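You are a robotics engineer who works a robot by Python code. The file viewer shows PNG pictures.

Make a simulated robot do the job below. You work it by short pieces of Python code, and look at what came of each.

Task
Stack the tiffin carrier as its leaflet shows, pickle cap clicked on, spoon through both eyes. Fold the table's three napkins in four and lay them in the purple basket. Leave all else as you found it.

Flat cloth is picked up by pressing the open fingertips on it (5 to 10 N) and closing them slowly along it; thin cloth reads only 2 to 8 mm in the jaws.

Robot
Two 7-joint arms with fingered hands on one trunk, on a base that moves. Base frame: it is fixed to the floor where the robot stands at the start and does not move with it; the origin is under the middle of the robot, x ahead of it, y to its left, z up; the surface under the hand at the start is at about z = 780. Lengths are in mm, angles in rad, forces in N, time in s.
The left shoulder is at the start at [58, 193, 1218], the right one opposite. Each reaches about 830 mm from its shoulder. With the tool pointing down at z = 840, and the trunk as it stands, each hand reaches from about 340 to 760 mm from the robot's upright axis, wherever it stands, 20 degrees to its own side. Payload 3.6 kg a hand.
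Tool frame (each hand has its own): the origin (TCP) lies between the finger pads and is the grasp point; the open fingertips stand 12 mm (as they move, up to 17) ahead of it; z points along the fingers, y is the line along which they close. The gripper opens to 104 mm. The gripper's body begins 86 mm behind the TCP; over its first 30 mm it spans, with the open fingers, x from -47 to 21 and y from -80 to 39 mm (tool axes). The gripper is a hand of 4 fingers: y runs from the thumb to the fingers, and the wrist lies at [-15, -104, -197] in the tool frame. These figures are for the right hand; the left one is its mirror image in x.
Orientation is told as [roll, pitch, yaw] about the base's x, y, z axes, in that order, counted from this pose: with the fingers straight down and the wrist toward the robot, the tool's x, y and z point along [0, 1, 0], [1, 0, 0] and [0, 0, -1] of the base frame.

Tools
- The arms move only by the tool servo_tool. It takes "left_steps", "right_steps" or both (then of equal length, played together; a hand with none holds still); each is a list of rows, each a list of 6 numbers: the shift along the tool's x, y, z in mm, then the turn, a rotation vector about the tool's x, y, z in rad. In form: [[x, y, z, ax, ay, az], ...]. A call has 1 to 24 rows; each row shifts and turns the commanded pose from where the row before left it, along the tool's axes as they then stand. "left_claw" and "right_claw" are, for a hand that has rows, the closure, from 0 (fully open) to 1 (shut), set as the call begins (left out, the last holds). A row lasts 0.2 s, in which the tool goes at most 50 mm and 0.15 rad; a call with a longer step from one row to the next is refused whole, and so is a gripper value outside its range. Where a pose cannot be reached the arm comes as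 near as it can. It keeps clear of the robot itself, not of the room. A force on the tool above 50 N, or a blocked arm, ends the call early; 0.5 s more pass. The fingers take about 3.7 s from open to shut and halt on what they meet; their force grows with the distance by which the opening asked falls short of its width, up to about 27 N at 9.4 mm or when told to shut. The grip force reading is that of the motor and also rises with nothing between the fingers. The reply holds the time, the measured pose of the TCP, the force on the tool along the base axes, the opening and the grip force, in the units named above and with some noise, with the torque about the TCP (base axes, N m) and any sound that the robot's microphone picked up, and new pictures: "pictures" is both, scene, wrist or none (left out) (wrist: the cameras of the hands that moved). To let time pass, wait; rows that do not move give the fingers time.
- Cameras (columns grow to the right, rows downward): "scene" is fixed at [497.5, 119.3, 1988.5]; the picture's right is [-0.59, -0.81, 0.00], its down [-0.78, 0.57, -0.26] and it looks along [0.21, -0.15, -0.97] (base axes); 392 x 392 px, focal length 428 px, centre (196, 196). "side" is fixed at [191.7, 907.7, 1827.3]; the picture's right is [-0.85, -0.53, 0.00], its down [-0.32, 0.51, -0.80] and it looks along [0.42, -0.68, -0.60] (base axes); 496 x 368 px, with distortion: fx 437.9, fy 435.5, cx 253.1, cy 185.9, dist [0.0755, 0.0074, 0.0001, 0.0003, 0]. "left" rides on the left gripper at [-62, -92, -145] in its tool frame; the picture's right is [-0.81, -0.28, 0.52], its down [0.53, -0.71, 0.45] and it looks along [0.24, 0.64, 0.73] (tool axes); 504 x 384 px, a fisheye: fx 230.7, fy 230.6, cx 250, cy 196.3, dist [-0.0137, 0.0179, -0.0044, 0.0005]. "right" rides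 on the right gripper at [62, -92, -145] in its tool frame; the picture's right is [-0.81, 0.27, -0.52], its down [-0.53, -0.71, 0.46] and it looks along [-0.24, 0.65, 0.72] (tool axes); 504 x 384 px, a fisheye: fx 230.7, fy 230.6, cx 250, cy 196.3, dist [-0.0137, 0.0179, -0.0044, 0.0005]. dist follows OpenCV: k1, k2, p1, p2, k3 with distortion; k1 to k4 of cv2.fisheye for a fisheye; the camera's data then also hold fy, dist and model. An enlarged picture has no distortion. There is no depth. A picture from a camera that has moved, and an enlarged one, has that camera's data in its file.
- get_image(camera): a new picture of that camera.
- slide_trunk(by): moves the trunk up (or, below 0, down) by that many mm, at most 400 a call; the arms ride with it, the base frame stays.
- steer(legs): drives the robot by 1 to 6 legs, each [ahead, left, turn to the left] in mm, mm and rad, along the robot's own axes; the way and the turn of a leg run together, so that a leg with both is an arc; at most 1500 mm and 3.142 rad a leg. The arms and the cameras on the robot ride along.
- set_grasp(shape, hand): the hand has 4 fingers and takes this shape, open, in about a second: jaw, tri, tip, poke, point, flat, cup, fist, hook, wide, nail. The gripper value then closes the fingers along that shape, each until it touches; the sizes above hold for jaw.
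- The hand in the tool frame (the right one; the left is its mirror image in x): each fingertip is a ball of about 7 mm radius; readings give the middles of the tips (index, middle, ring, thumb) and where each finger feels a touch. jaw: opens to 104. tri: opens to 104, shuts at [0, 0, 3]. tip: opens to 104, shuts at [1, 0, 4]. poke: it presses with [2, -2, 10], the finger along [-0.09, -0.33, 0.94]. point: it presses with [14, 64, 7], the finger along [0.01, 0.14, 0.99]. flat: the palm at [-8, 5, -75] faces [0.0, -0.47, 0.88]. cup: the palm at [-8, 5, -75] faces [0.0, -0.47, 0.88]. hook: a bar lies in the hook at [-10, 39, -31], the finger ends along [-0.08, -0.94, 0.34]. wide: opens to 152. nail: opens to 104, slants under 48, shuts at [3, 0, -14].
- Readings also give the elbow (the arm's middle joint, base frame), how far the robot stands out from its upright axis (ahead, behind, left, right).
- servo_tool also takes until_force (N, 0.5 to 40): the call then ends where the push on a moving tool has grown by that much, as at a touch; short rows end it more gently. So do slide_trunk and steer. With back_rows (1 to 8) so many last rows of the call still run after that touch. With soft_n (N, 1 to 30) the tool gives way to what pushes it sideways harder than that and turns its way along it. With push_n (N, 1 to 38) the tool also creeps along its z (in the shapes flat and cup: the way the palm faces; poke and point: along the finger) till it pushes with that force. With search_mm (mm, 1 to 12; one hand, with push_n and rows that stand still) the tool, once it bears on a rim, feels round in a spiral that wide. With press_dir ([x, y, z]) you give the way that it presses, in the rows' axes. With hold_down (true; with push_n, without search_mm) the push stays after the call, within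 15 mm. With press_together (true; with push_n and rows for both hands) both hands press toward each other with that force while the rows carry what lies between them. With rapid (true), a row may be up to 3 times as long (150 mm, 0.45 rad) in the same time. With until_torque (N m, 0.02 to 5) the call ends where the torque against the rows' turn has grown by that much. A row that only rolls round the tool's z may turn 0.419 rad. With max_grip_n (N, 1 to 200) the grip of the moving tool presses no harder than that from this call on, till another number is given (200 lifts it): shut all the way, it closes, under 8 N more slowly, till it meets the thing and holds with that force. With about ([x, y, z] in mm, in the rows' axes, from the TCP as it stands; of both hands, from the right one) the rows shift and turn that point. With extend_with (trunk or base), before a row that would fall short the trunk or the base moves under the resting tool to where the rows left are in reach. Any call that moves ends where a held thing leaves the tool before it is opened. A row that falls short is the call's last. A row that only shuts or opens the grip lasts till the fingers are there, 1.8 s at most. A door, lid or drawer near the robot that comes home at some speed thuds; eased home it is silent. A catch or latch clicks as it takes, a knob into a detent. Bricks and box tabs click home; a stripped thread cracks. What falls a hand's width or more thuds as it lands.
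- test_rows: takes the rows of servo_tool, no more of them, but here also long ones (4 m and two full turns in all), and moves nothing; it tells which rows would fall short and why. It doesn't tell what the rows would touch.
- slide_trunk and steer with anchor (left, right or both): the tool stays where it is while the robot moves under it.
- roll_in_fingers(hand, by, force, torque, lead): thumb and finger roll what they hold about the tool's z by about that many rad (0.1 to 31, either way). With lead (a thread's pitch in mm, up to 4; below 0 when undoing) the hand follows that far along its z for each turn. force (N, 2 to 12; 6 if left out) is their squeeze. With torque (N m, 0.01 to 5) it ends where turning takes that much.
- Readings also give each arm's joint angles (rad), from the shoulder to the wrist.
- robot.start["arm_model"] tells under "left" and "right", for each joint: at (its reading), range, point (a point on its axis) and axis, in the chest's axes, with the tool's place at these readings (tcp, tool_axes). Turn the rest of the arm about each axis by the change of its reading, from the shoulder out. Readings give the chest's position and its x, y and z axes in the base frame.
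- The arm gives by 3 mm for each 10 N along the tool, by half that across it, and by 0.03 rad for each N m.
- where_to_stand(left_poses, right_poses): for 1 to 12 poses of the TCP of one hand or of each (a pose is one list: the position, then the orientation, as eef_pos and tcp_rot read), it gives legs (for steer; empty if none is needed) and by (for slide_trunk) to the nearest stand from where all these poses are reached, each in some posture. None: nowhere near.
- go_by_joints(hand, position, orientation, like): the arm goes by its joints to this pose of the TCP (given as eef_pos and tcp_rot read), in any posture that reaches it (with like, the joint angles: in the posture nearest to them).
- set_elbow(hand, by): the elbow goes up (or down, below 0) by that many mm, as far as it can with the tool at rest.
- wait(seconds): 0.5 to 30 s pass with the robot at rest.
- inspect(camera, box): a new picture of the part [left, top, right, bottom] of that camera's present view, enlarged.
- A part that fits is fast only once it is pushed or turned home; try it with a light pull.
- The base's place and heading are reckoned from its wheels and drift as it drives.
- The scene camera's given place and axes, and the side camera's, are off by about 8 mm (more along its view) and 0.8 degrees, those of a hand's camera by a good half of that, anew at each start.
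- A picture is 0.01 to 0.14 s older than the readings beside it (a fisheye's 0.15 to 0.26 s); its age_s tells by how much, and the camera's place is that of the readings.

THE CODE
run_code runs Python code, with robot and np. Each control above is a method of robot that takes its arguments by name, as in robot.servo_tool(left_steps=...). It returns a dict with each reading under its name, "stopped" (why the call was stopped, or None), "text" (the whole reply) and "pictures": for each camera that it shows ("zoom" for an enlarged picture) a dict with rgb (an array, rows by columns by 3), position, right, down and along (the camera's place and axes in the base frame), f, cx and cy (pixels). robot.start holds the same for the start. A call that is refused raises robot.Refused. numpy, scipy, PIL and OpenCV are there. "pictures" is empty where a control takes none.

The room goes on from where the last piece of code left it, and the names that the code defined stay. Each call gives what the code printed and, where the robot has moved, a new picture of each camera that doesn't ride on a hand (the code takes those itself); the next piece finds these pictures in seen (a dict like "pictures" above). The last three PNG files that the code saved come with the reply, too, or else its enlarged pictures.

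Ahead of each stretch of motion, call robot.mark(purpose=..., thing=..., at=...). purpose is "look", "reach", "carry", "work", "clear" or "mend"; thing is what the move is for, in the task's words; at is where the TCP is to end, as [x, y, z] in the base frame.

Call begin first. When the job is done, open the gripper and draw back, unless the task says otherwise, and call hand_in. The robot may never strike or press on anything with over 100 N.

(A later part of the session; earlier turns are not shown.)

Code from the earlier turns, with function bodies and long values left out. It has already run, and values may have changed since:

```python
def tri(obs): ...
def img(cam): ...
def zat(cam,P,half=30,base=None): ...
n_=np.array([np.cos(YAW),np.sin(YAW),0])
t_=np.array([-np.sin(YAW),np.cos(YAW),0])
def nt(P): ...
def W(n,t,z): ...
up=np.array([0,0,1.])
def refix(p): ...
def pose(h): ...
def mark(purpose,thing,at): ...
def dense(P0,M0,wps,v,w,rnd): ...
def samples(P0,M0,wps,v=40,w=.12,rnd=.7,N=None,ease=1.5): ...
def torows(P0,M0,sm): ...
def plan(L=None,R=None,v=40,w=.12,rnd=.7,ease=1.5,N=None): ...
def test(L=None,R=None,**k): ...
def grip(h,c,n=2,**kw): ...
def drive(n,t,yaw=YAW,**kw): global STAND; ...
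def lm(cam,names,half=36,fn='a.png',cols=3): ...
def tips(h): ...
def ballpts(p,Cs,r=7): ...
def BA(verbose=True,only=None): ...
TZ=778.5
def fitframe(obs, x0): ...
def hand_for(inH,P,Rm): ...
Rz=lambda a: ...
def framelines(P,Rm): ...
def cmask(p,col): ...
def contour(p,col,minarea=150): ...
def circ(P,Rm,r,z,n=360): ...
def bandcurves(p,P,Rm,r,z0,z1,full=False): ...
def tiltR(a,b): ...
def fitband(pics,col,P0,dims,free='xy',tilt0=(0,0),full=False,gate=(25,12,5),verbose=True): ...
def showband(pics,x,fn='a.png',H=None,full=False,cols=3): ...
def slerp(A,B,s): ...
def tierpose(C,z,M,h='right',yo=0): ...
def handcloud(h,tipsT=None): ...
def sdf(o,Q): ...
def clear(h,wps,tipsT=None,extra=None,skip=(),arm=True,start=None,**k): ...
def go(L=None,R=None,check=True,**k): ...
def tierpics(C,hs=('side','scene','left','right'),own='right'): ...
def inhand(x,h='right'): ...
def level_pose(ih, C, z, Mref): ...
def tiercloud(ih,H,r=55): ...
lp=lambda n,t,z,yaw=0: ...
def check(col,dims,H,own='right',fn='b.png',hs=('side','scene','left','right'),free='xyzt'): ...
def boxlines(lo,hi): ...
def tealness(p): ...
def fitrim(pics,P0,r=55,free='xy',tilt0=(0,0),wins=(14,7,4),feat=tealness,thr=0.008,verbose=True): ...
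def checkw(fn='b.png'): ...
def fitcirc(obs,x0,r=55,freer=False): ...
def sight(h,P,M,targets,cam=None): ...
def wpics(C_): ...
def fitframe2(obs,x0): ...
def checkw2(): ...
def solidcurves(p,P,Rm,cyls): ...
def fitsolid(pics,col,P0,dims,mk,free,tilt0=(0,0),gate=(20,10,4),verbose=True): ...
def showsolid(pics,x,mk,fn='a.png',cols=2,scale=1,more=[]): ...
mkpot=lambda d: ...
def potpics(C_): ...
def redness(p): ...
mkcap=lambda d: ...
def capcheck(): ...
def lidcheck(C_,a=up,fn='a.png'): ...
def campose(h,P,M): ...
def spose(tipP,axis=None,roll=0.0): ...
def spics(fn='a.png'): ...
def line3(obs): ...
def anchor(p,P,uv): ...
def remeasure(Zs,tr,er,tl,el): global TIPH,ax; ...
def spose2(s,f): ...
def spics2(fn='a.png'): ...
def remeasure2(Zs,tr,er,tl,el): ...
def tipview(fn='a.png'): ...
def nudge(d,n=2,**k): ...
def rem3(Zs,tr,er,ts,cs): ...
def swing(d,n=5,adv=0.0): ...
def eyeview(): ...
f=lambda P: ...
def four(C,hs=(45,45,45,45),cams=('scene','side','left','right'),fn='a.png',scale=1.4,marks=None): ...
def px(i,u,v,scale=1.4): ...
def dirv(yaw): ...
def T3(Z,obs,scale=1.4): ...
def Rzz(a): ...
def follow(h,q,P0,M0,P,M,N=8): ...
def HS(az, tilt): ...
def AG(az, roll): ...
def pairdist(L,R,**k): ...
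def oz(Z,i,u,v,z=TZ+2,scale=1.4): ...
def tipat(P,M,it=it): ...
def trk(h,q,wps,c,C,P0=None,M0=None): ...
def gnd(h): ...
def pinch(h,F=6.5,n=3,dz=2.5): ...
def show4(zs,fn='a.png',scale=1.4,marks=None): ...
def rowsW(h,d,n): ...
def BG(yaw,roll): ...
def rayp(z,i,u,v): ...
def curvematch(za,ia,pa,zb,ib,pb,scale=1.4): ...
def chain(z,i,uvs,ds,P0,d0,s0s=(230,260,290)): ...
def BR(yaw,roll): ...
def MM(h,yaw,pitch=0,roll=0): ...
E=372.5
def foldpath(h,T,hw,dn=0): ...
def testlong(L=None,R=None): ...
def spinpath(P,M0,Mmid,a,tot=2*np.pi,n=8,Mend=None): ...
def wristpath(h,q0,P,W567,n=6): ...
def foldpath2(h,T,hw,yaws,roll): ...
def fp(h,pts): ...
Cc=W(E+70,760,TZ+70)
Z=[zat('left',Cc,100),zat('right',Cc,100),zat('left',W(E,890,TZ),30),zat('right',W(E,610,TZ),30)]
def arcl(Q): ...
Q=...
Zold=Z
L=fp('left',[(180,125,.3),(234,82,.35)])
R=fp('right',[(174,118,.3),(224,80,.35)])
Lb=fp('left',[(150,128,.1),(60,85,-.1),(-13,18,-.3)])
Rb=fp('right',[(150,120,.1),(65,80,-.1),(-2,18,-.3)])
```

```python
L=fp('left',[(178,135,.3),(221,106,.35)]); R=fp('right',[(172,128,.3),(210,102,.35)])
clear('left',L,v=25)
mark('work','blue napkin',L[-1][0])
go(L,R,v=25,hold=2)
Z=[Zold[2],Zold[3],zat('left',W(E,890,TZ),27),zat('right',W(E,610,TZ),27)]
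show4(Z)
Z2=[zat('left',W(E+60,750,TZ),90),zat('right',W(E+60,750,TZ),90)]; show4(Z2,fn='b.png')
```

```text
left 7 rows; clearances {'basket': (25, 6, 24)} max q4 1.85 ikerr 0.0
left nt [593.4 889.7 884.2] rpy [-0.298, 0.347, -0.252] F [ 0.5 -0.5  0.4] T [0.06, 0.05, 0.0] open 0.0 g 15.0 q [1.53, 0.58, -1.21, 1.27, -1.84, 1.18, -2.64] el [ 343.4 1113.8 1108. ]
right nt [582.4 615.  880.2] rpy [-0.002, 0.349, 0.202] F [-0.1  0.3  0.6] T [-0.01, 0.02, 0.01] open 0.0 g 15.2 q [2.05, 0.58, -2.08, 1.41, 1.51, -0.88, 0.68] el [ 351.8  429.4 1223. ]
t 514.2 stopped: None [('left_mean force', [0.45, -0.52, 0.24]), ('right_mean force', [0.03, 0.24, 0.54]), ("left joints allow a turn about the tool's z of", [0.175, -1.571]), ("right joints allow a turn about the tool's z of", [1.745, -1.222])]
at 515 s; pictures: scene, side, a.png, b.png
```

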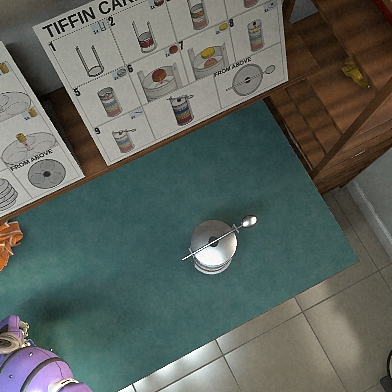

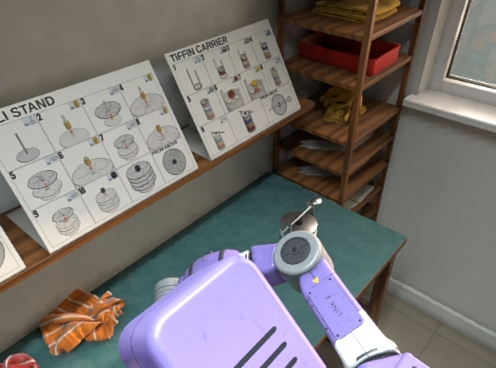

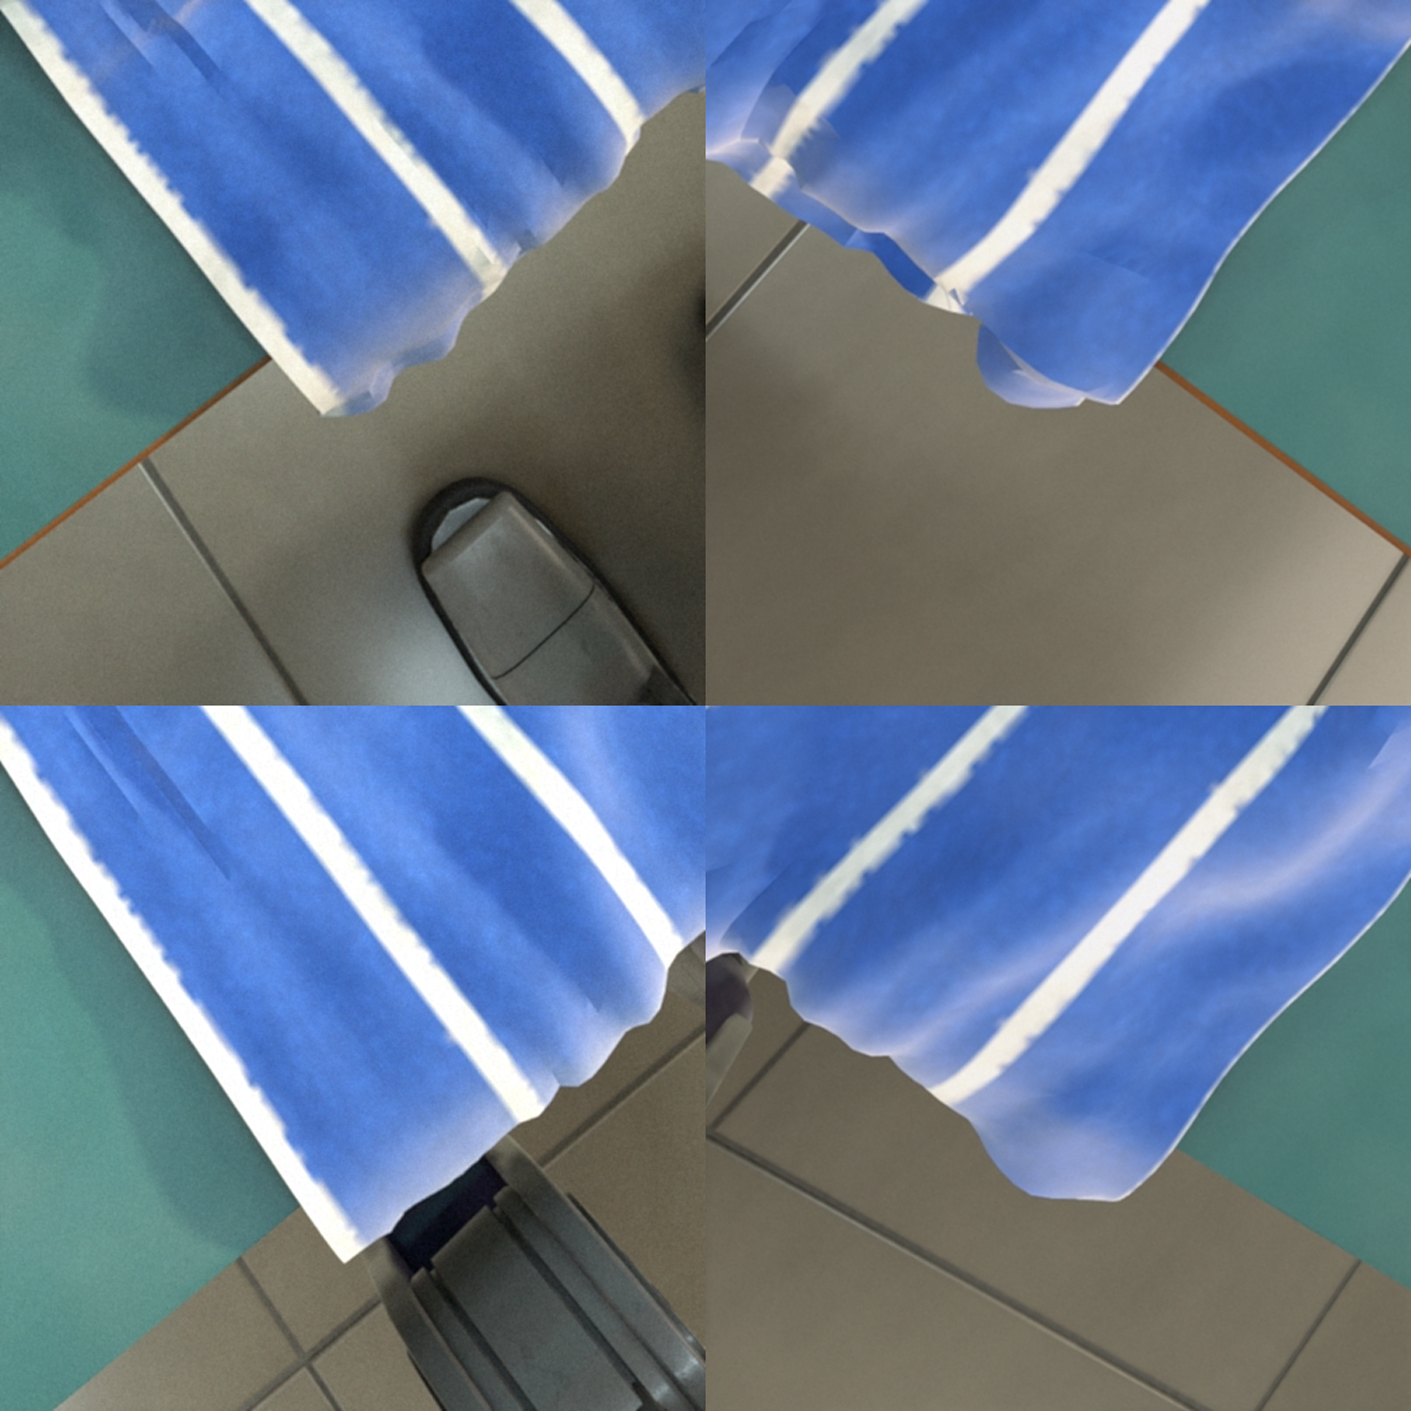

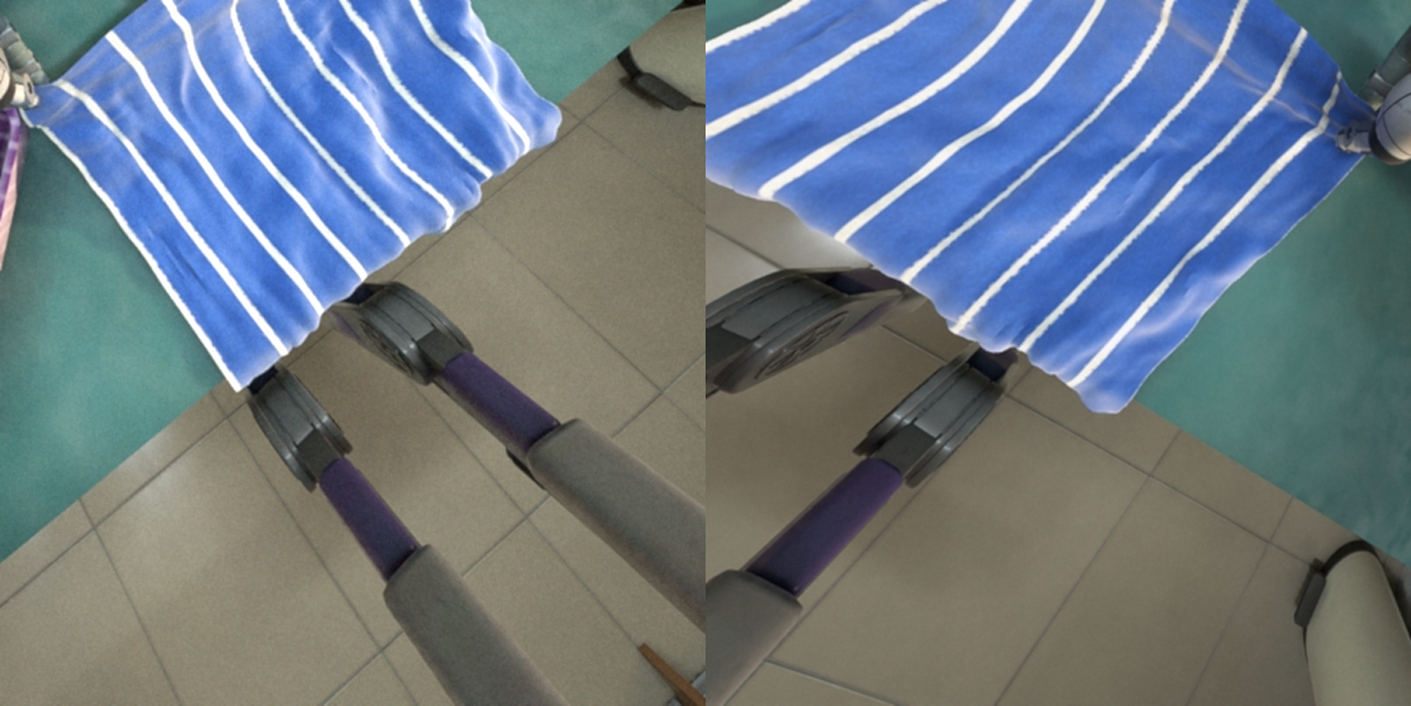

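```python
print(nt(oz(Z,0,215,78,z=TZ+3)),nt(oz(Z,2,230,878,z=TZ+3)))
print(nt(oz(Z,0,562,185,z=TZ+2)),nt(oz(Z,2,598,1008,z=TZ+2)))
print(nt(oz(Z,1,1215,270,z=TZ+3)),nt(oz(Z,3,1230,1065,z=TZ+3)))
print(nt(oz(Z,2,302,1205)),nt(oz(Z,3,1180,1150)))
Q=curvematch(Z2[0],0,[(113,35),(150,90),(185,140),(230,200),(280,255),(322,308)],Z2[1],1,[(950,0),(880,35),(800,85),(706,135)])
```

```text
[412.5 880.8 781.5] [413.6 877.1 781.5]
[364.3 840.8 780.5] [366.7 837.8 780.5]
[386.9 597.2 781.5] [384.8 593.1 781.5]
[371.5 900.6 780.5] [371.7 590.6 780.5]
(113, 35) -> (950, 0) [545. 816. 874.] 47.8
(150, 90) -> (950, 0) [523. 823. 841.] 27.3
(185, 140) -> (950, 0) [502. 828. 828.] 7.8
(230, 200) -> (887, 31) [466. 830. 828.] 0.2
(280, 255) -> (797, 87) [429. 828. 828.] 0.1
(322, 308) -> (706, 135) [399. 829. 828.] 0.9
at 515 s; pictures: none, as the robot has not moved
```

```python
Z=[zat('right',W(E+110,903,TZ+40),55),zat('left',W(E+110,592,TZ+40),55)]
show4(Z)
```

```text
at 515 s; pictures: a.png
```

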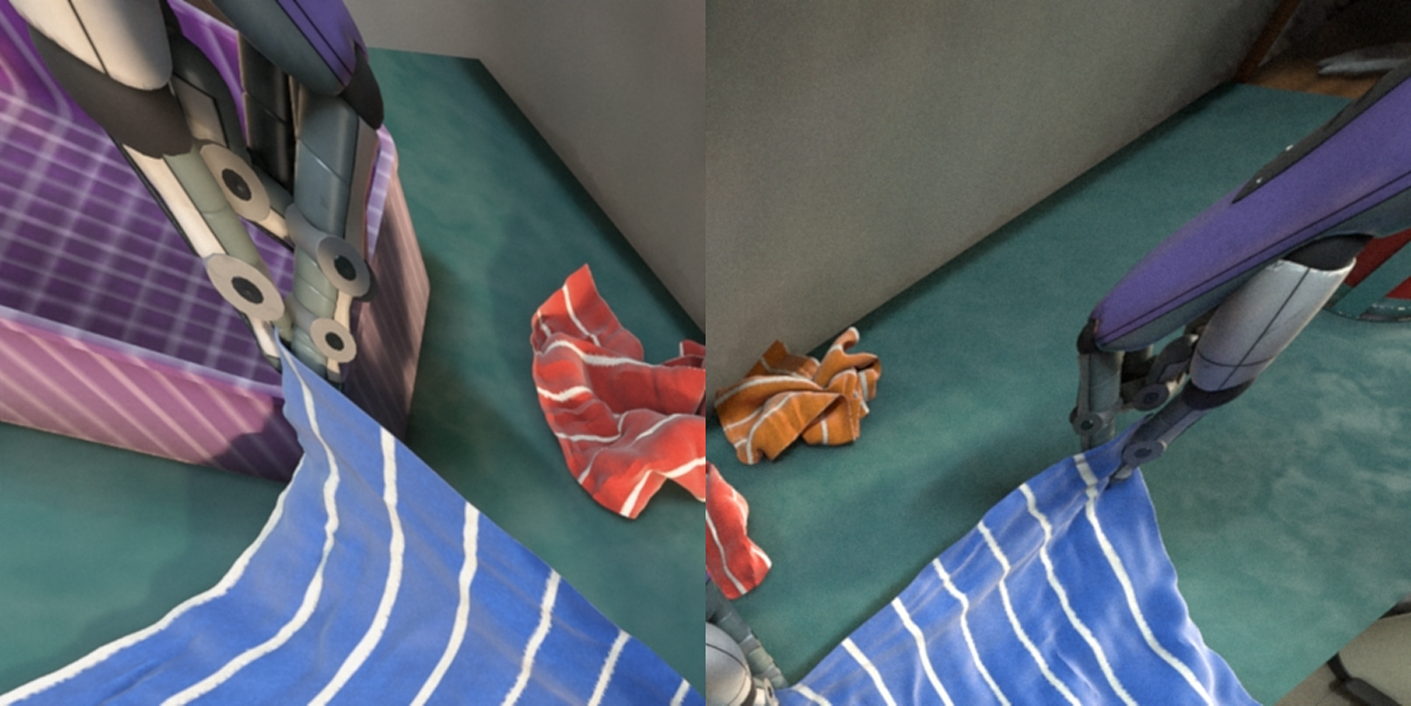

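```python
def onpl(z,i,u,v,nrm,d0):
    c,d=rayp(z,i,u,v); return c+d*(d0-c@nrm)/(d@nrm)
Q=[onpl(Z[0],0,u,v,t_,904) for u,v in [(284,400),(303,455),(280,505),(250,555),(215,588),(160,622),(80,660),(0,697)]]
print([nt(q).round().tolist() for q in Q],arcl(Q),arcl([W(372,902,780)]+Q[::-1]+[pose('left')[0]+12*t_]))
Q=[onpl(Z[1],1,u,v,t_,592) for u,v in [(1140,470),(1155,515),(1178,580),(1200,635),(1240,685),(1262,703)]]
print([nt(q).round().tolist() for q in Q],arcl(Q),arcl([W(372,592,780)]+Q[::-1]+[pose('right')[0]-20*t_]))
```

```text
[[578.0, 904.0, 857.0], [569.0, 904.0, 832.0], [545.0, 904.0, 812.0], [515.0, 904.0, 792.0], [490.0, 904.0, 782.0], [461.0, 904.0, 777.0], [428.0, 904.0, 776.0], [400.0, 904.0, 776.0]] 211.0 271.5
[[568.0, 592.0, 873.0], [538.0, 592.0, 854.0], [489.0, 592.0, 826.0], [443.0, 592.0, 801.0], [397.0, 592.0, 787.0], [380.0, 592.0, 786.0]] 209.5 235.9
at 515 s; pictures: none, as the robot has not moved
```

```python
T=749.
Lb=fp('left',[(221,107,.35),(150,130,.1),(60,85,-.1),(-15,19,-.3)]); Rb=fp('right',[(224,102,.35),(152,120,.1),(68,78,-.1),(1,19,-.3)])
mark('work','blue napkin',Lb[-1][0])
go(Lb[:1],Rb[:1],v=15,show=False)
pairdist(Lb[1:],Rb[1:],v=25)
go(Lb[1:],Rb[1:],v=25,hold=2)
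Z=[zat('left',W(E,885,TZ),60),zat('right',W(E,610,TZ),60),img('left'),img('right')]
show4(Z)
```

```text
[273, 273, 274, 274, 274, 274, 274, 274, 274, 274, 274, 274, 274]
left nt [357.5 886.  796.4] rpy [-0.293, -0.3, -0.245] F [ 0.3  0.1 -0.1] T [-0.06, 0.03, -0.08] open 0.0 g 15.1 q [-0.08, 0.61, -0.3, 2.23, -2.87, 0.57, -2.71] el [  -6.  1143.9  975. ]
right nt [372.4 610.6 797.5] rpy [-0.003, -0.295, 0.2] F [-0.   0.3  0.4] T [-0.01, 0.06, 0.01] open 0.0 g 15.6 q [1.43, 1.06, -2.16, 2.29, -0.51, -1.16, 1.9] el [ 215.2  322.8 1115. ]
t 518.9 stopped: None [('left_mean force', [0.38, 0.02, -0.06]), ('right_mean force', [0.04, 0.38, 0.3]), ("left joints allow a turn about the tool's z of", [0.524, -0.175]), ("right joints allow a turn about the tool's z of", [1.396, -1.222])]
at 519 s; pictures: scene, side, a.png
```

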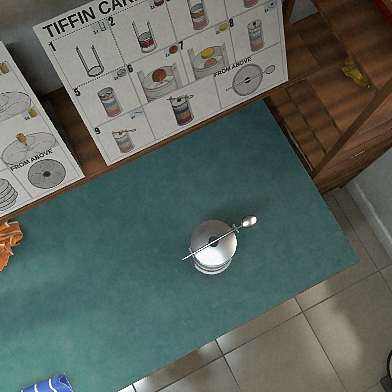

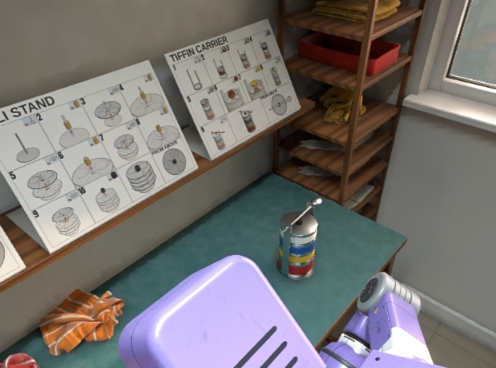

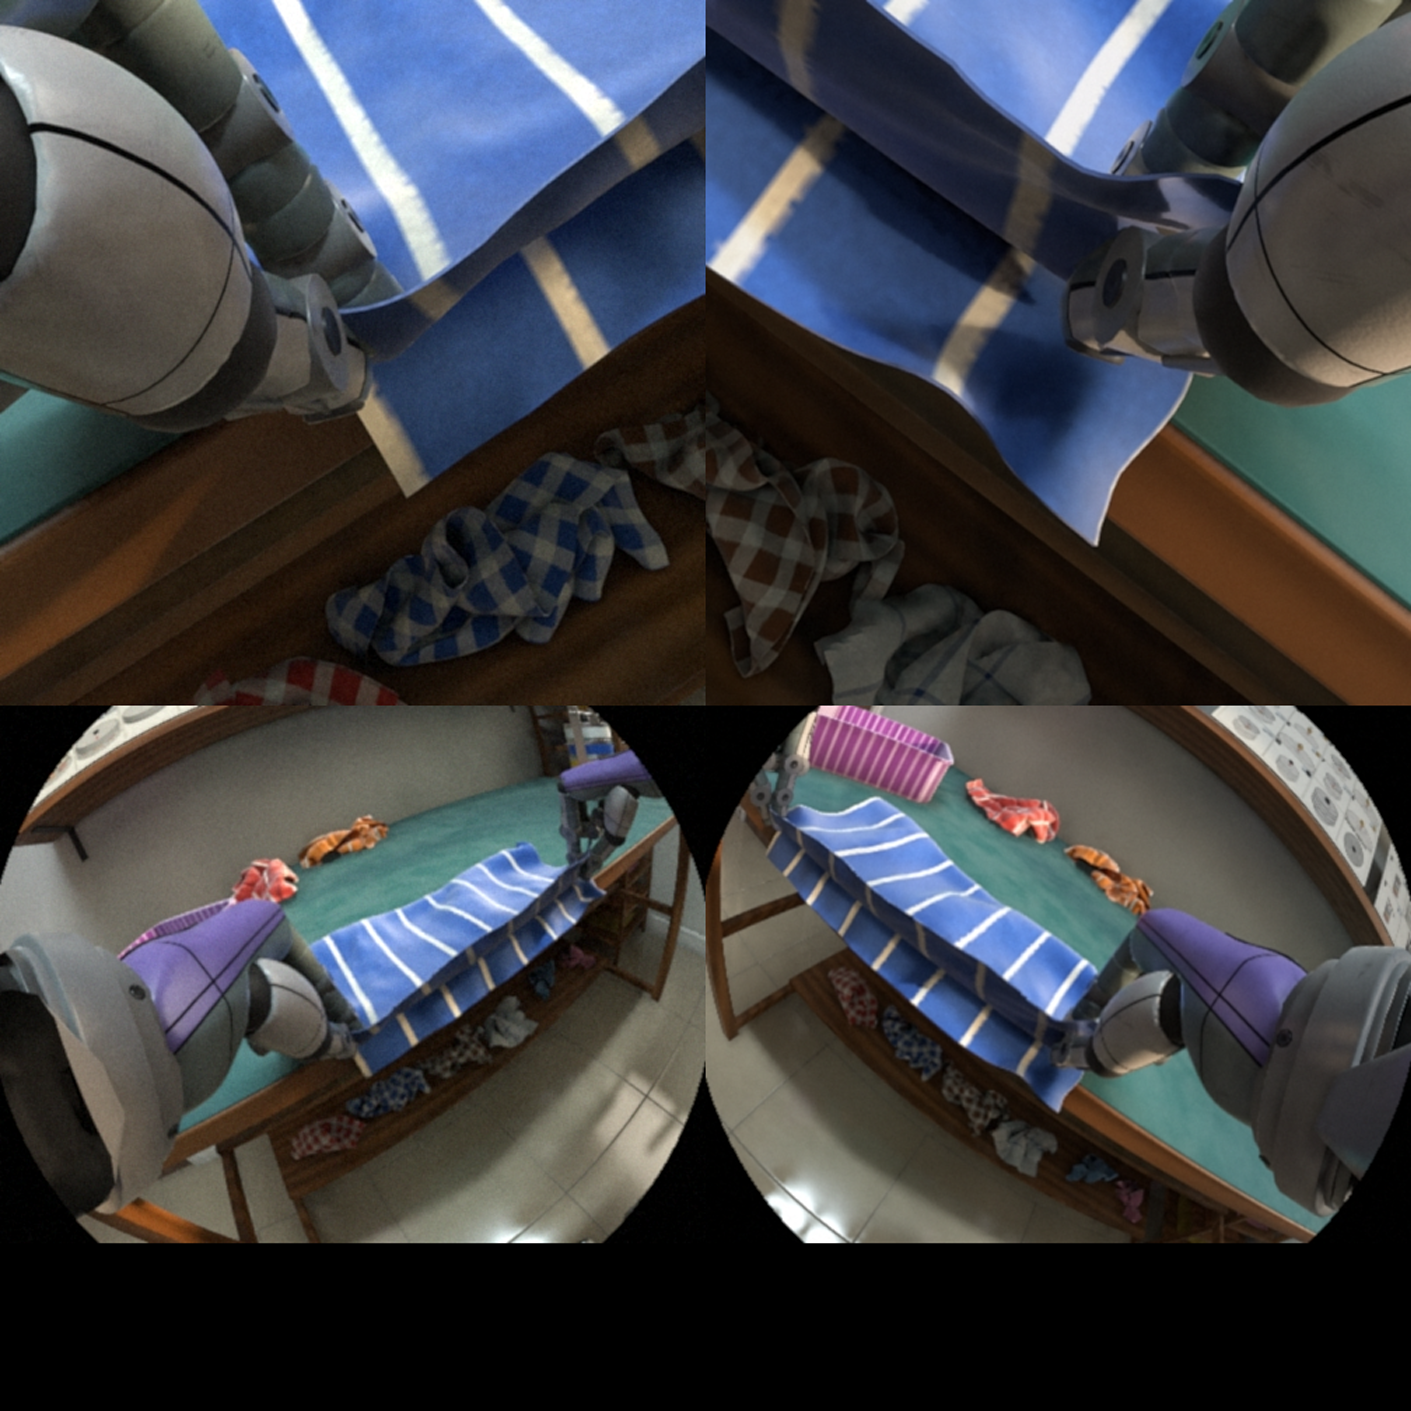

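```python
Z=[zat('left',W(E-15,750,TZ-10),75),zat('right',W(E-15,750,TZ-10),75),zat('left',W(E-15,600,TZ-10),30),zat('right',W(E-15,890,TZ-10),30)]
Zo=[zat('left',W(E,885,TZ),60),zat('right',W(E,610,TZ),60)]
show4(Z)
```

```text
at 519 s; pictures: a.png
```

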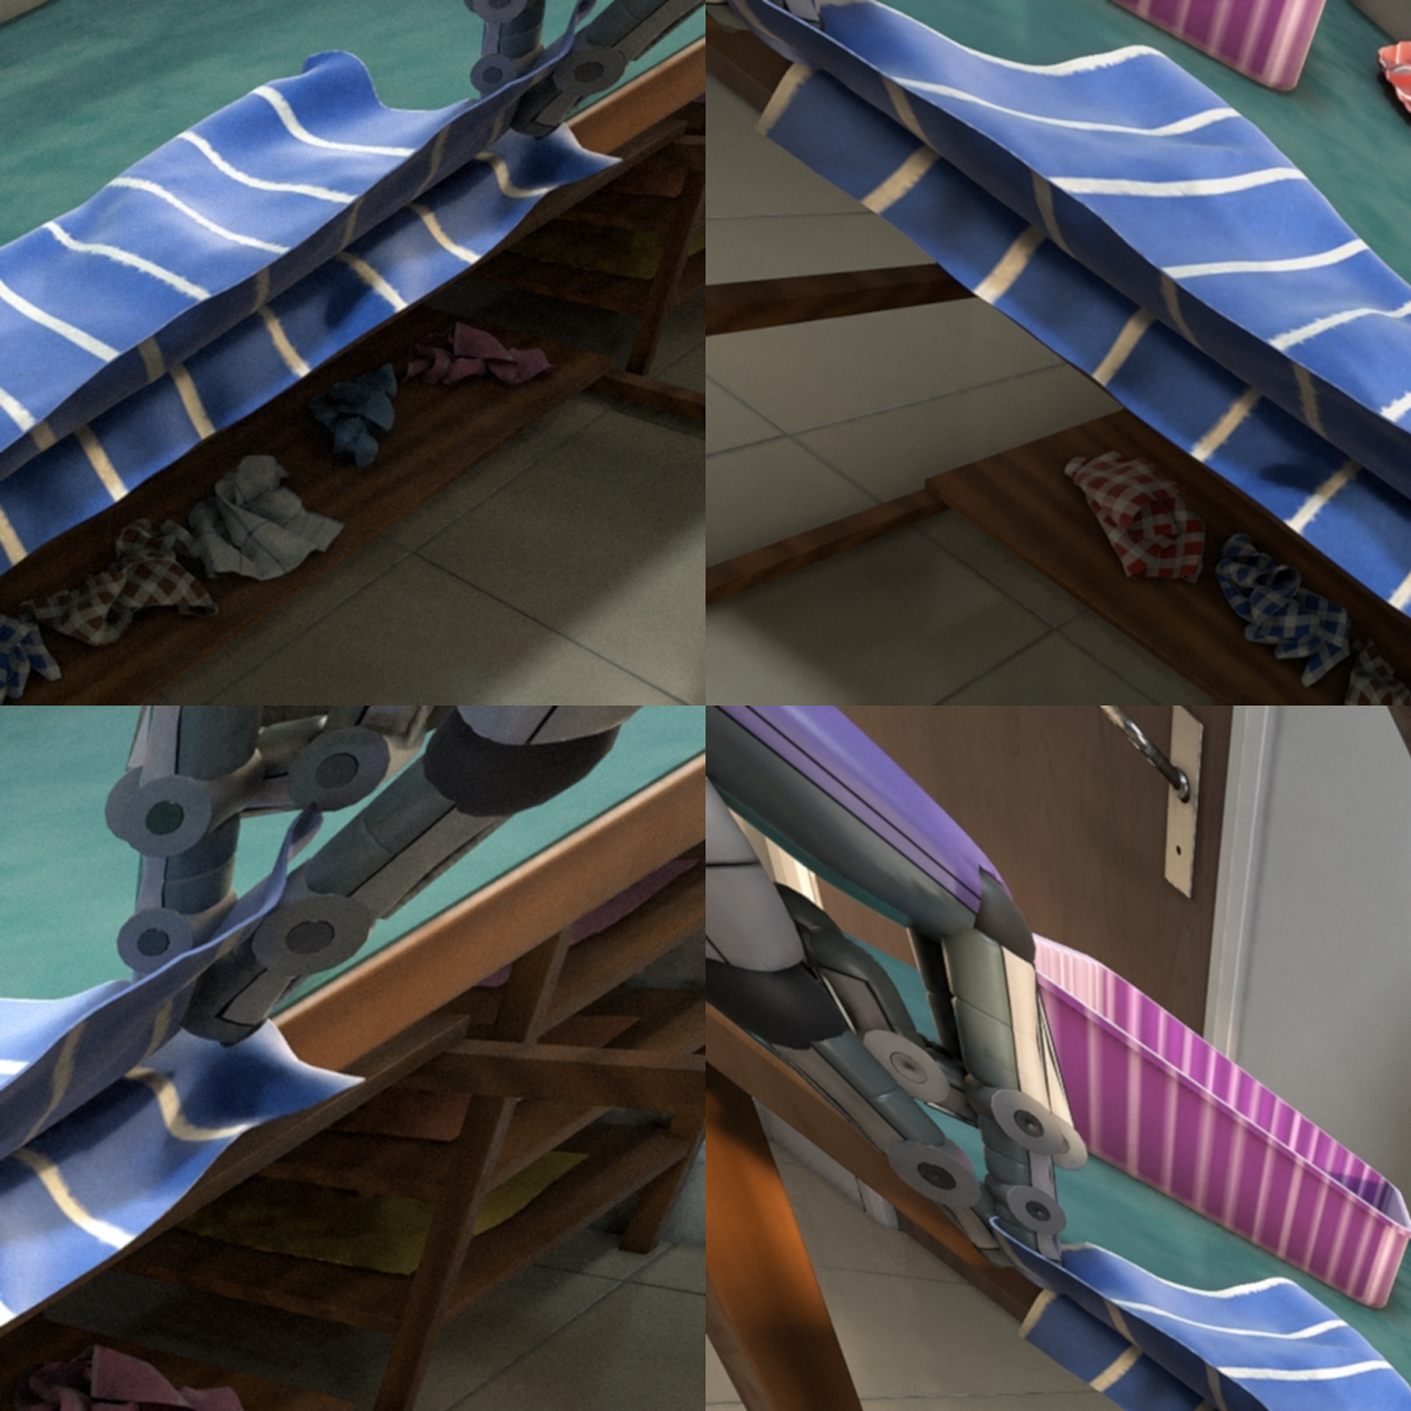

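```python
def TT(*obs):
    P,e=tri([(z,*px(i,u,v)) for z,i,u,v in obs]); print(nt(P),e); return P
print('hem'); TT((Zo[0],0,408,496),(Z[3],3,1018,1333)); TT((Z[0],0,15,562),(Z[1],1,873,208)); TT((Z[0],0,120,498),(Z[1],1,986,298)); TT((Z[0],0,208,436),(Z[1],1,1100,381)); TT((Z[0],0,303,375),(Z[1],1,1201,458)); TT((Z[0],0,402,308),(Z[1],1,1297,528)); TT((Z[0],0,473,261),(Z[1],1,1400,607));  TT((Z[2],2,364,1079),(Zo[1],1,1096,545))
print('top'); TT((Z[0],0,146,343),(Z[1],1,1164,273)); TT((Z[0],0,265,273),(Z[1],1,1298,365)); TT((Z[0],0,35,428),(Z[1],1,1037,174))
print('right top corner'); c,d=rayp(Z[2],2,320,805); print([nt(c+d*s).round().tolist() for s in (300,320,340)])
print('fold'); TT((Z[0],0,50,226),(Z[1],1,1362,245)); 
```

```text
hem
[354.8 890.8 754.2] [0.9, 0.9]
[355.4 851.8 756.8] [1.0, 1.0]
[355.  811.8 756. ] [0.8, 0.8]
[357.7 773.  754.8] [0.9, 0.9]
[355.8 733.6 757.2] [0.8, 0.8]
[350.9 695.5 764.4] [0.7, 0.7]
[354.2 656.3 761. ] [0.8, 0.8]
[351.6 585.7 766.4] [0.9, 0.9]
top
[375.9 778.  788.4] [0.1, 0.1]
[375.5 729.1 790.7] [1.9, 1.9]
[374.6 824.9 786. ] [2.0, 2.0]
right top corner
[[342.0, 645.0, 843.0], [350.0, 628.0, 837.0], [359.0, 611.0, 832.0]]
fold
[445.6 759.8 805.7] [0.3, 0.3]
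at 519 s; pictures: none, as the robot has not moved
```

```python
TT((Zo[0],0,425,287),(Z[1],1,893,80)); TT((Zo[0],0,628,120),(Z[1],1,1037,174))
TT((Z[0],0,146,343),(Z[1],1,1037,174)); TT((Z[0],0,265,273),(Z[1],1,1164,273)); TT((Z[0],0,355,205),(Z[1],1,1298,365))
TT((Z[0],0,35,428),(Z[1],1,893,80)); TT((Z[0],0,35,428),(Z[1],1,1164,273))
print(nt(Z[0]['position']),nt(Z[1]['position']))
Z3=[zat('left',W(490,700,TZ+15),70),zat('right',W(490,800,TZ+15),70),zat('scene',W(470,620,TZ),30)]; show4(Z3,marks=[W(490,t,TZ+10) for t in (590,745,900)])
```

```text
[370.7 870.6 782.9] [2.2, 2.2]
[374.  823.8 787.3] [1.4, 1.4]
[351.5 796.9 808.5] [0.8, 0.8]
[349.5 756.3 810.2] [0.4, 0.4]
[353.1 717.2 811.3] [0.5, 0.5]
[349.5 836.7 804.9] [0.8, 0.8]
[409.7 807.7 756.4] [3.4, 3.4]
[215.2 904.2 926.5] [223.1 653.2 912.3]
at 519 s; pictures: a.png
```

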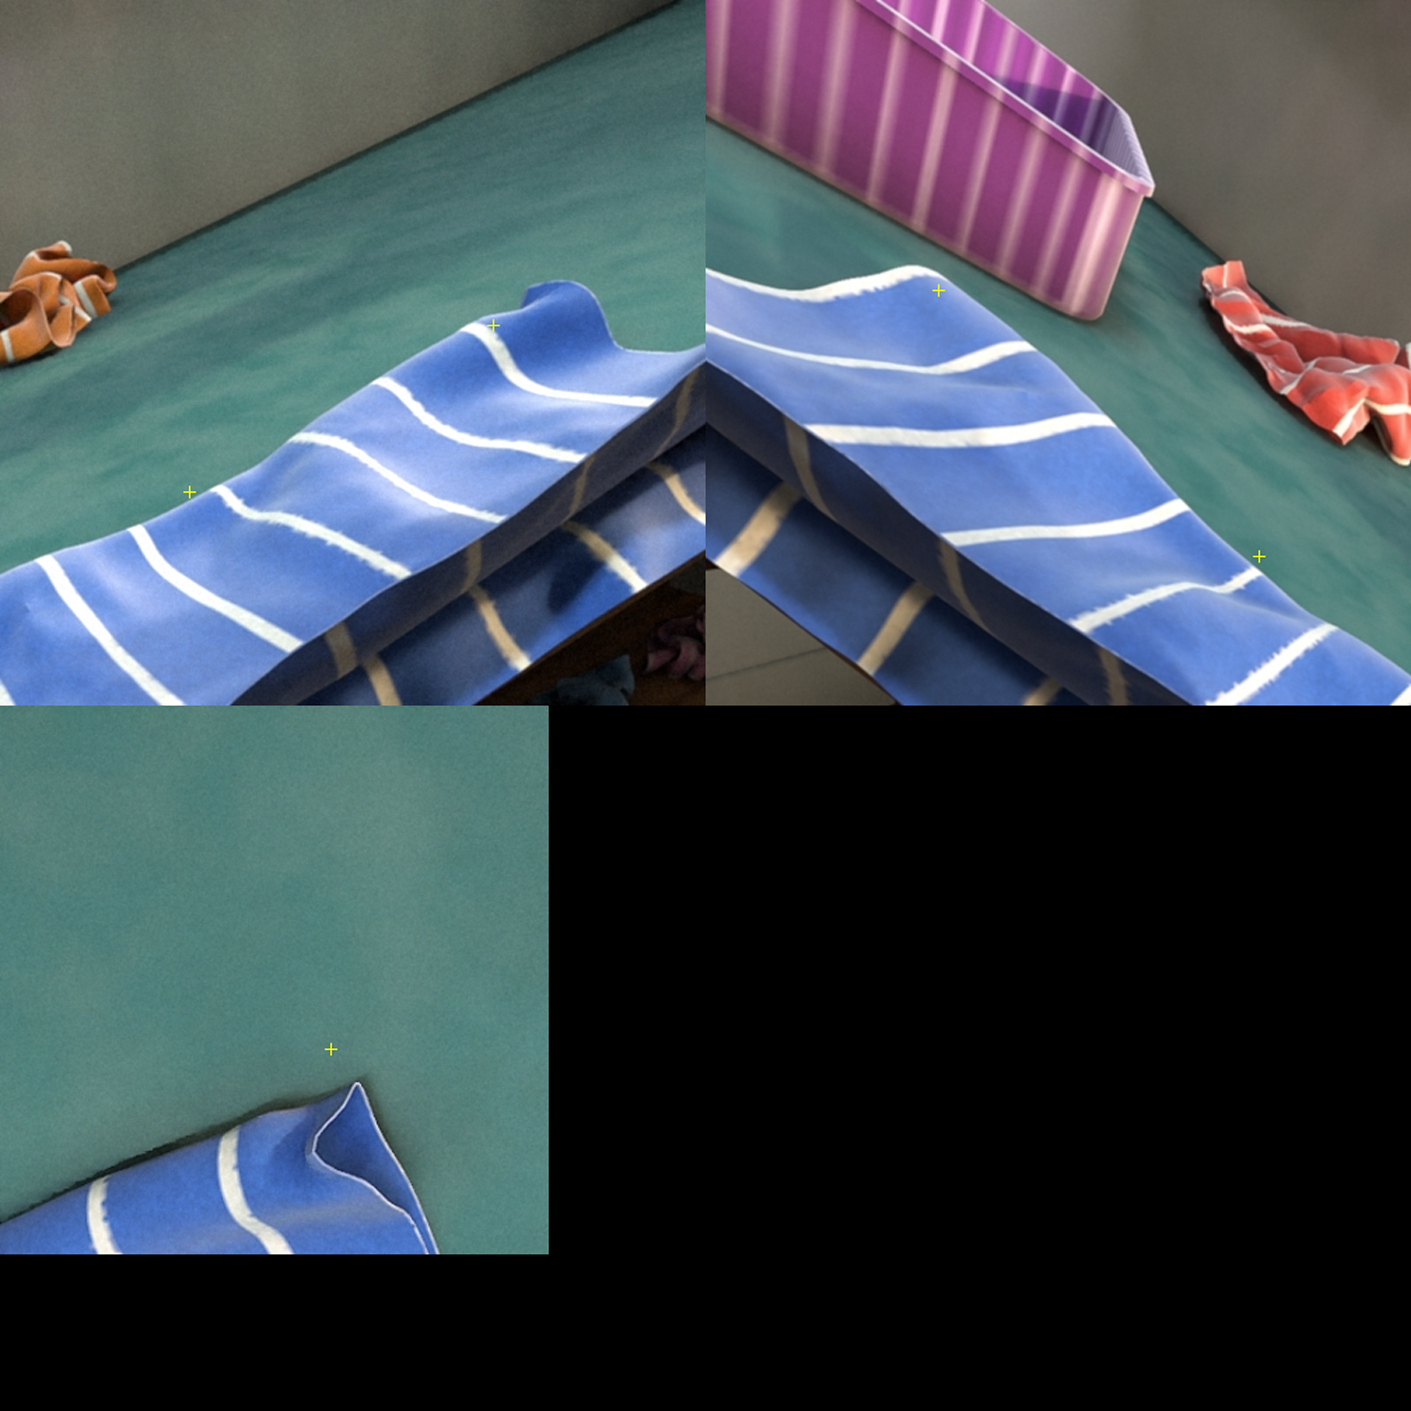

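```python
PL,ML=pose('left'); PR,MR=pose('right')
L=[(PL-15*t_+1*n_,ML)]; R=[(PR-15*t_+1*n_,MR)]
test(L,R,v=10)
L2=[(PL-15*t_-16*n_+2*up,ML)]; R2=[(PR-15*t_-16*n_+2*up,MR)]
L3=[(PL+40*t_-25*n_+15*up,ML)]; R3=[(PR-65*t_-25*n_+15*up,MR)]
testlong(L+L2+L3,R+R2+R3)
mark('work','blue napkin',L[-1][0]); go(L,R,v=10,show=False)
mark('clear','blue napkin',L3[-1][0])
go(L2,R2,lc=1-44/104,rc=1-44/104,N=5,show=False)
Za=[zat('left',W(E,875,TZ),60),zat('right',W(E,600,TZ),60)]
go(L3,R3,v=20,hold=1)
Z=Za+[zat('left',W(E,840,TZ),70),zat('right',W(E,640,TZ),70)]
show4(Z)
```

```text
4 rows every row is in reach
left fingertips at the last pose, as now bent (base frame): [[496.0, 799.0, 795.0], [489.0, 833.0, 847.0], [494.0, 850.0, 849.0], [497.0, 809.0, 791.0]]
right fingertips at the last pose, as now bent (base frame): [[470.0, 531.0, 795.0], [445.0, 519.0, 852.0], [442.0, 503.0, 860.0], [461.0, 527.0, 793.0]]
every row is in reach
left nt [333.3 925.9 810.9] rpy [-0.297, -0.307, -0.245] F [ 0.2  0.4 -0.1] T [-0.05, 0.01, -0.08] open 44.5 g 0.0 q [-0.25, 0.71, -0.14, 2.3, -2.74, 0.47, -2.76] el [ -32.7 1173.3 1013. ]
right nt [347.2 545.7 813.3] rpy [-0.003, -0.295, 0.202] F [0.  0.  0.3] T [-0.01, 0.03, 0.0] open 44.0 g 0.1 q [1.37, 1.36, -2.12, 2.34, -0.65, -0.94, 1.91] el [ 139.1  284.  1155. ]
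t 523.4 stopped: None [("left joints allow a turn about the tool's z of", [0.524, -0.349]), ("right joints allow a turn about the tool's z of", [1.745, -5.061])]
at 523 s; pictures: scene, side, a.png
```

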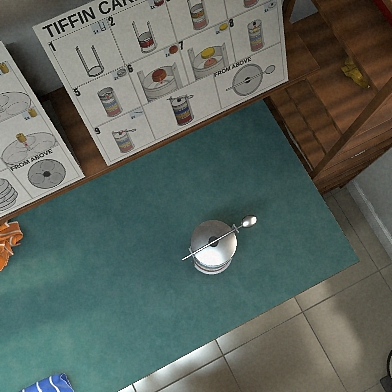

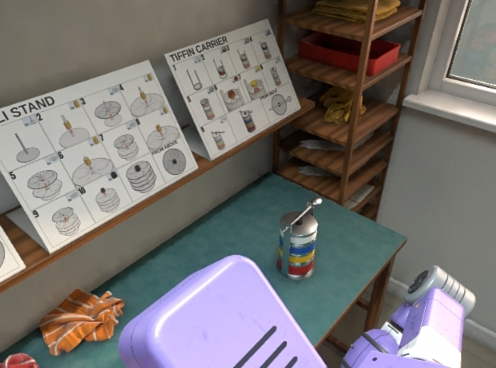

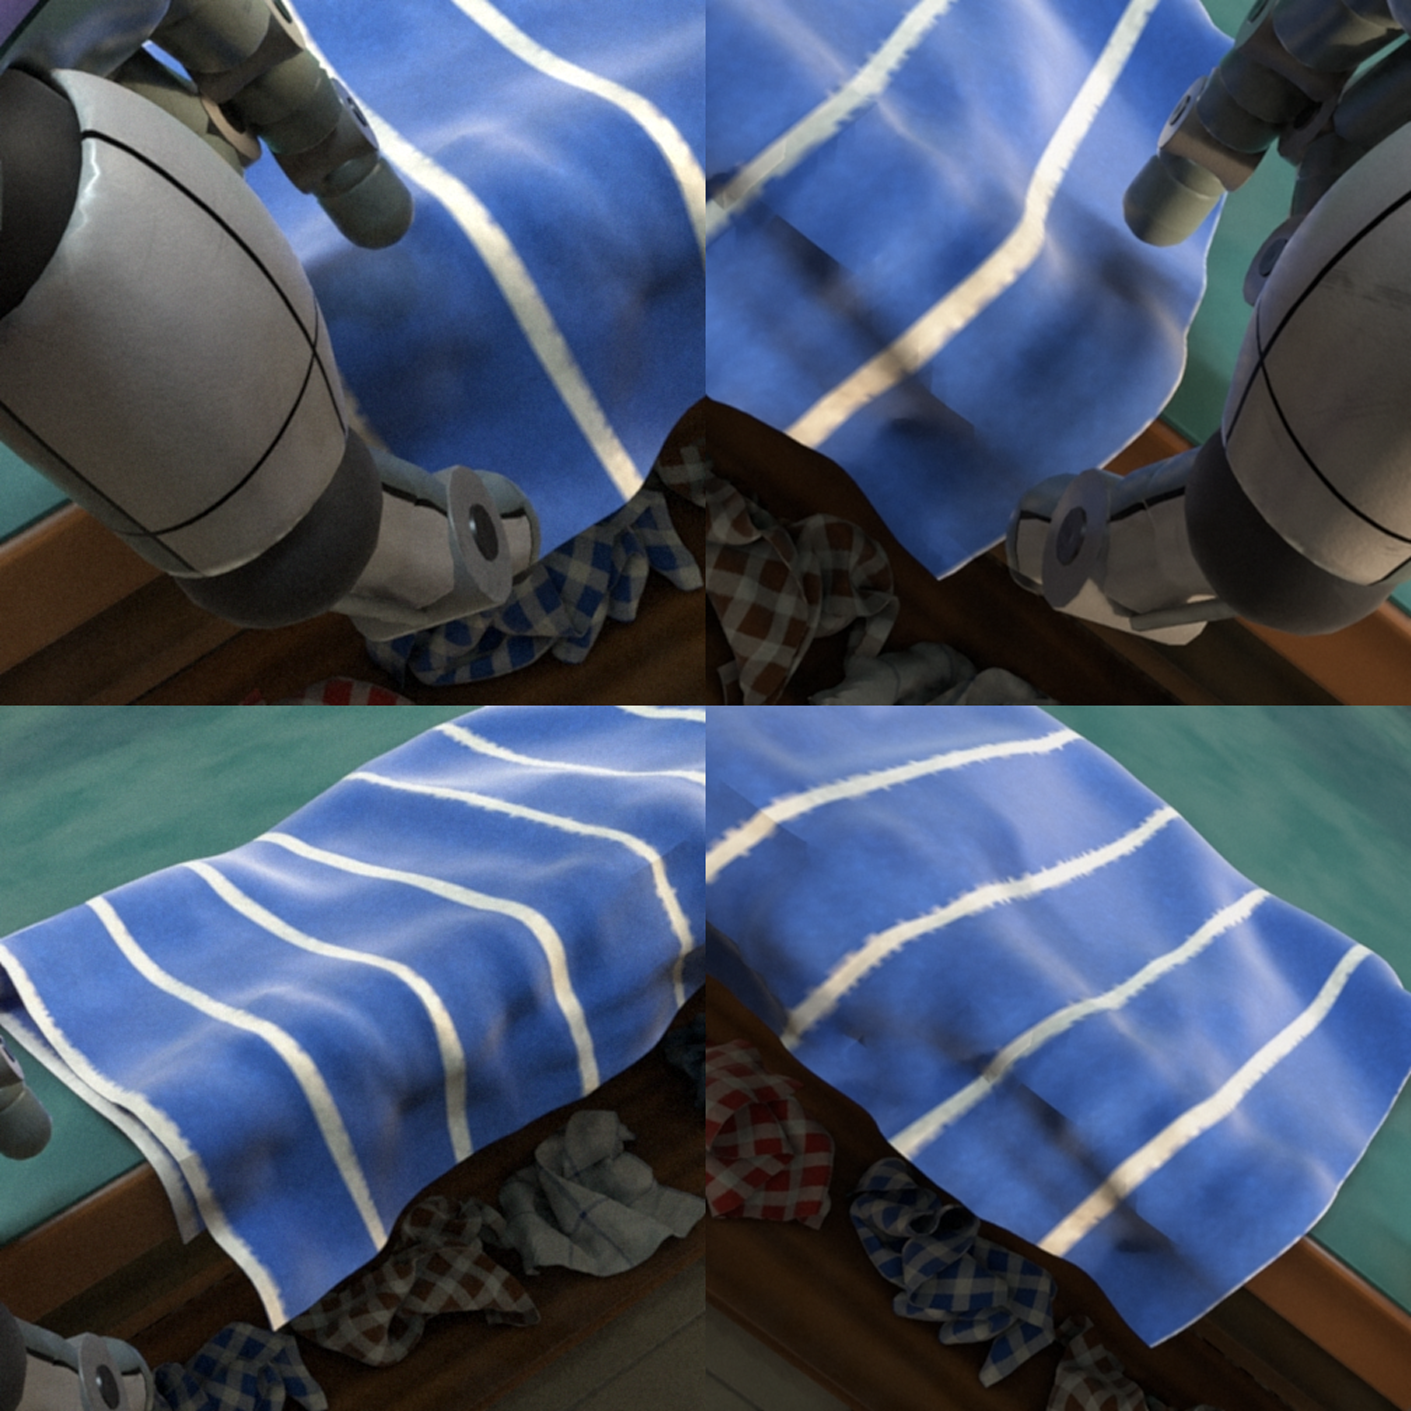

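```python
Z=[zat('left',W(E-15,750,TZ-15),80),zat('right',W(E-15,750,TZ-15),80),zat('left',W(E+30,880,TZ),55),zat('right',W(E+30,600,TZ),65)]
show4(Z)
```

```text
at 523 s; pictures: a.png
```

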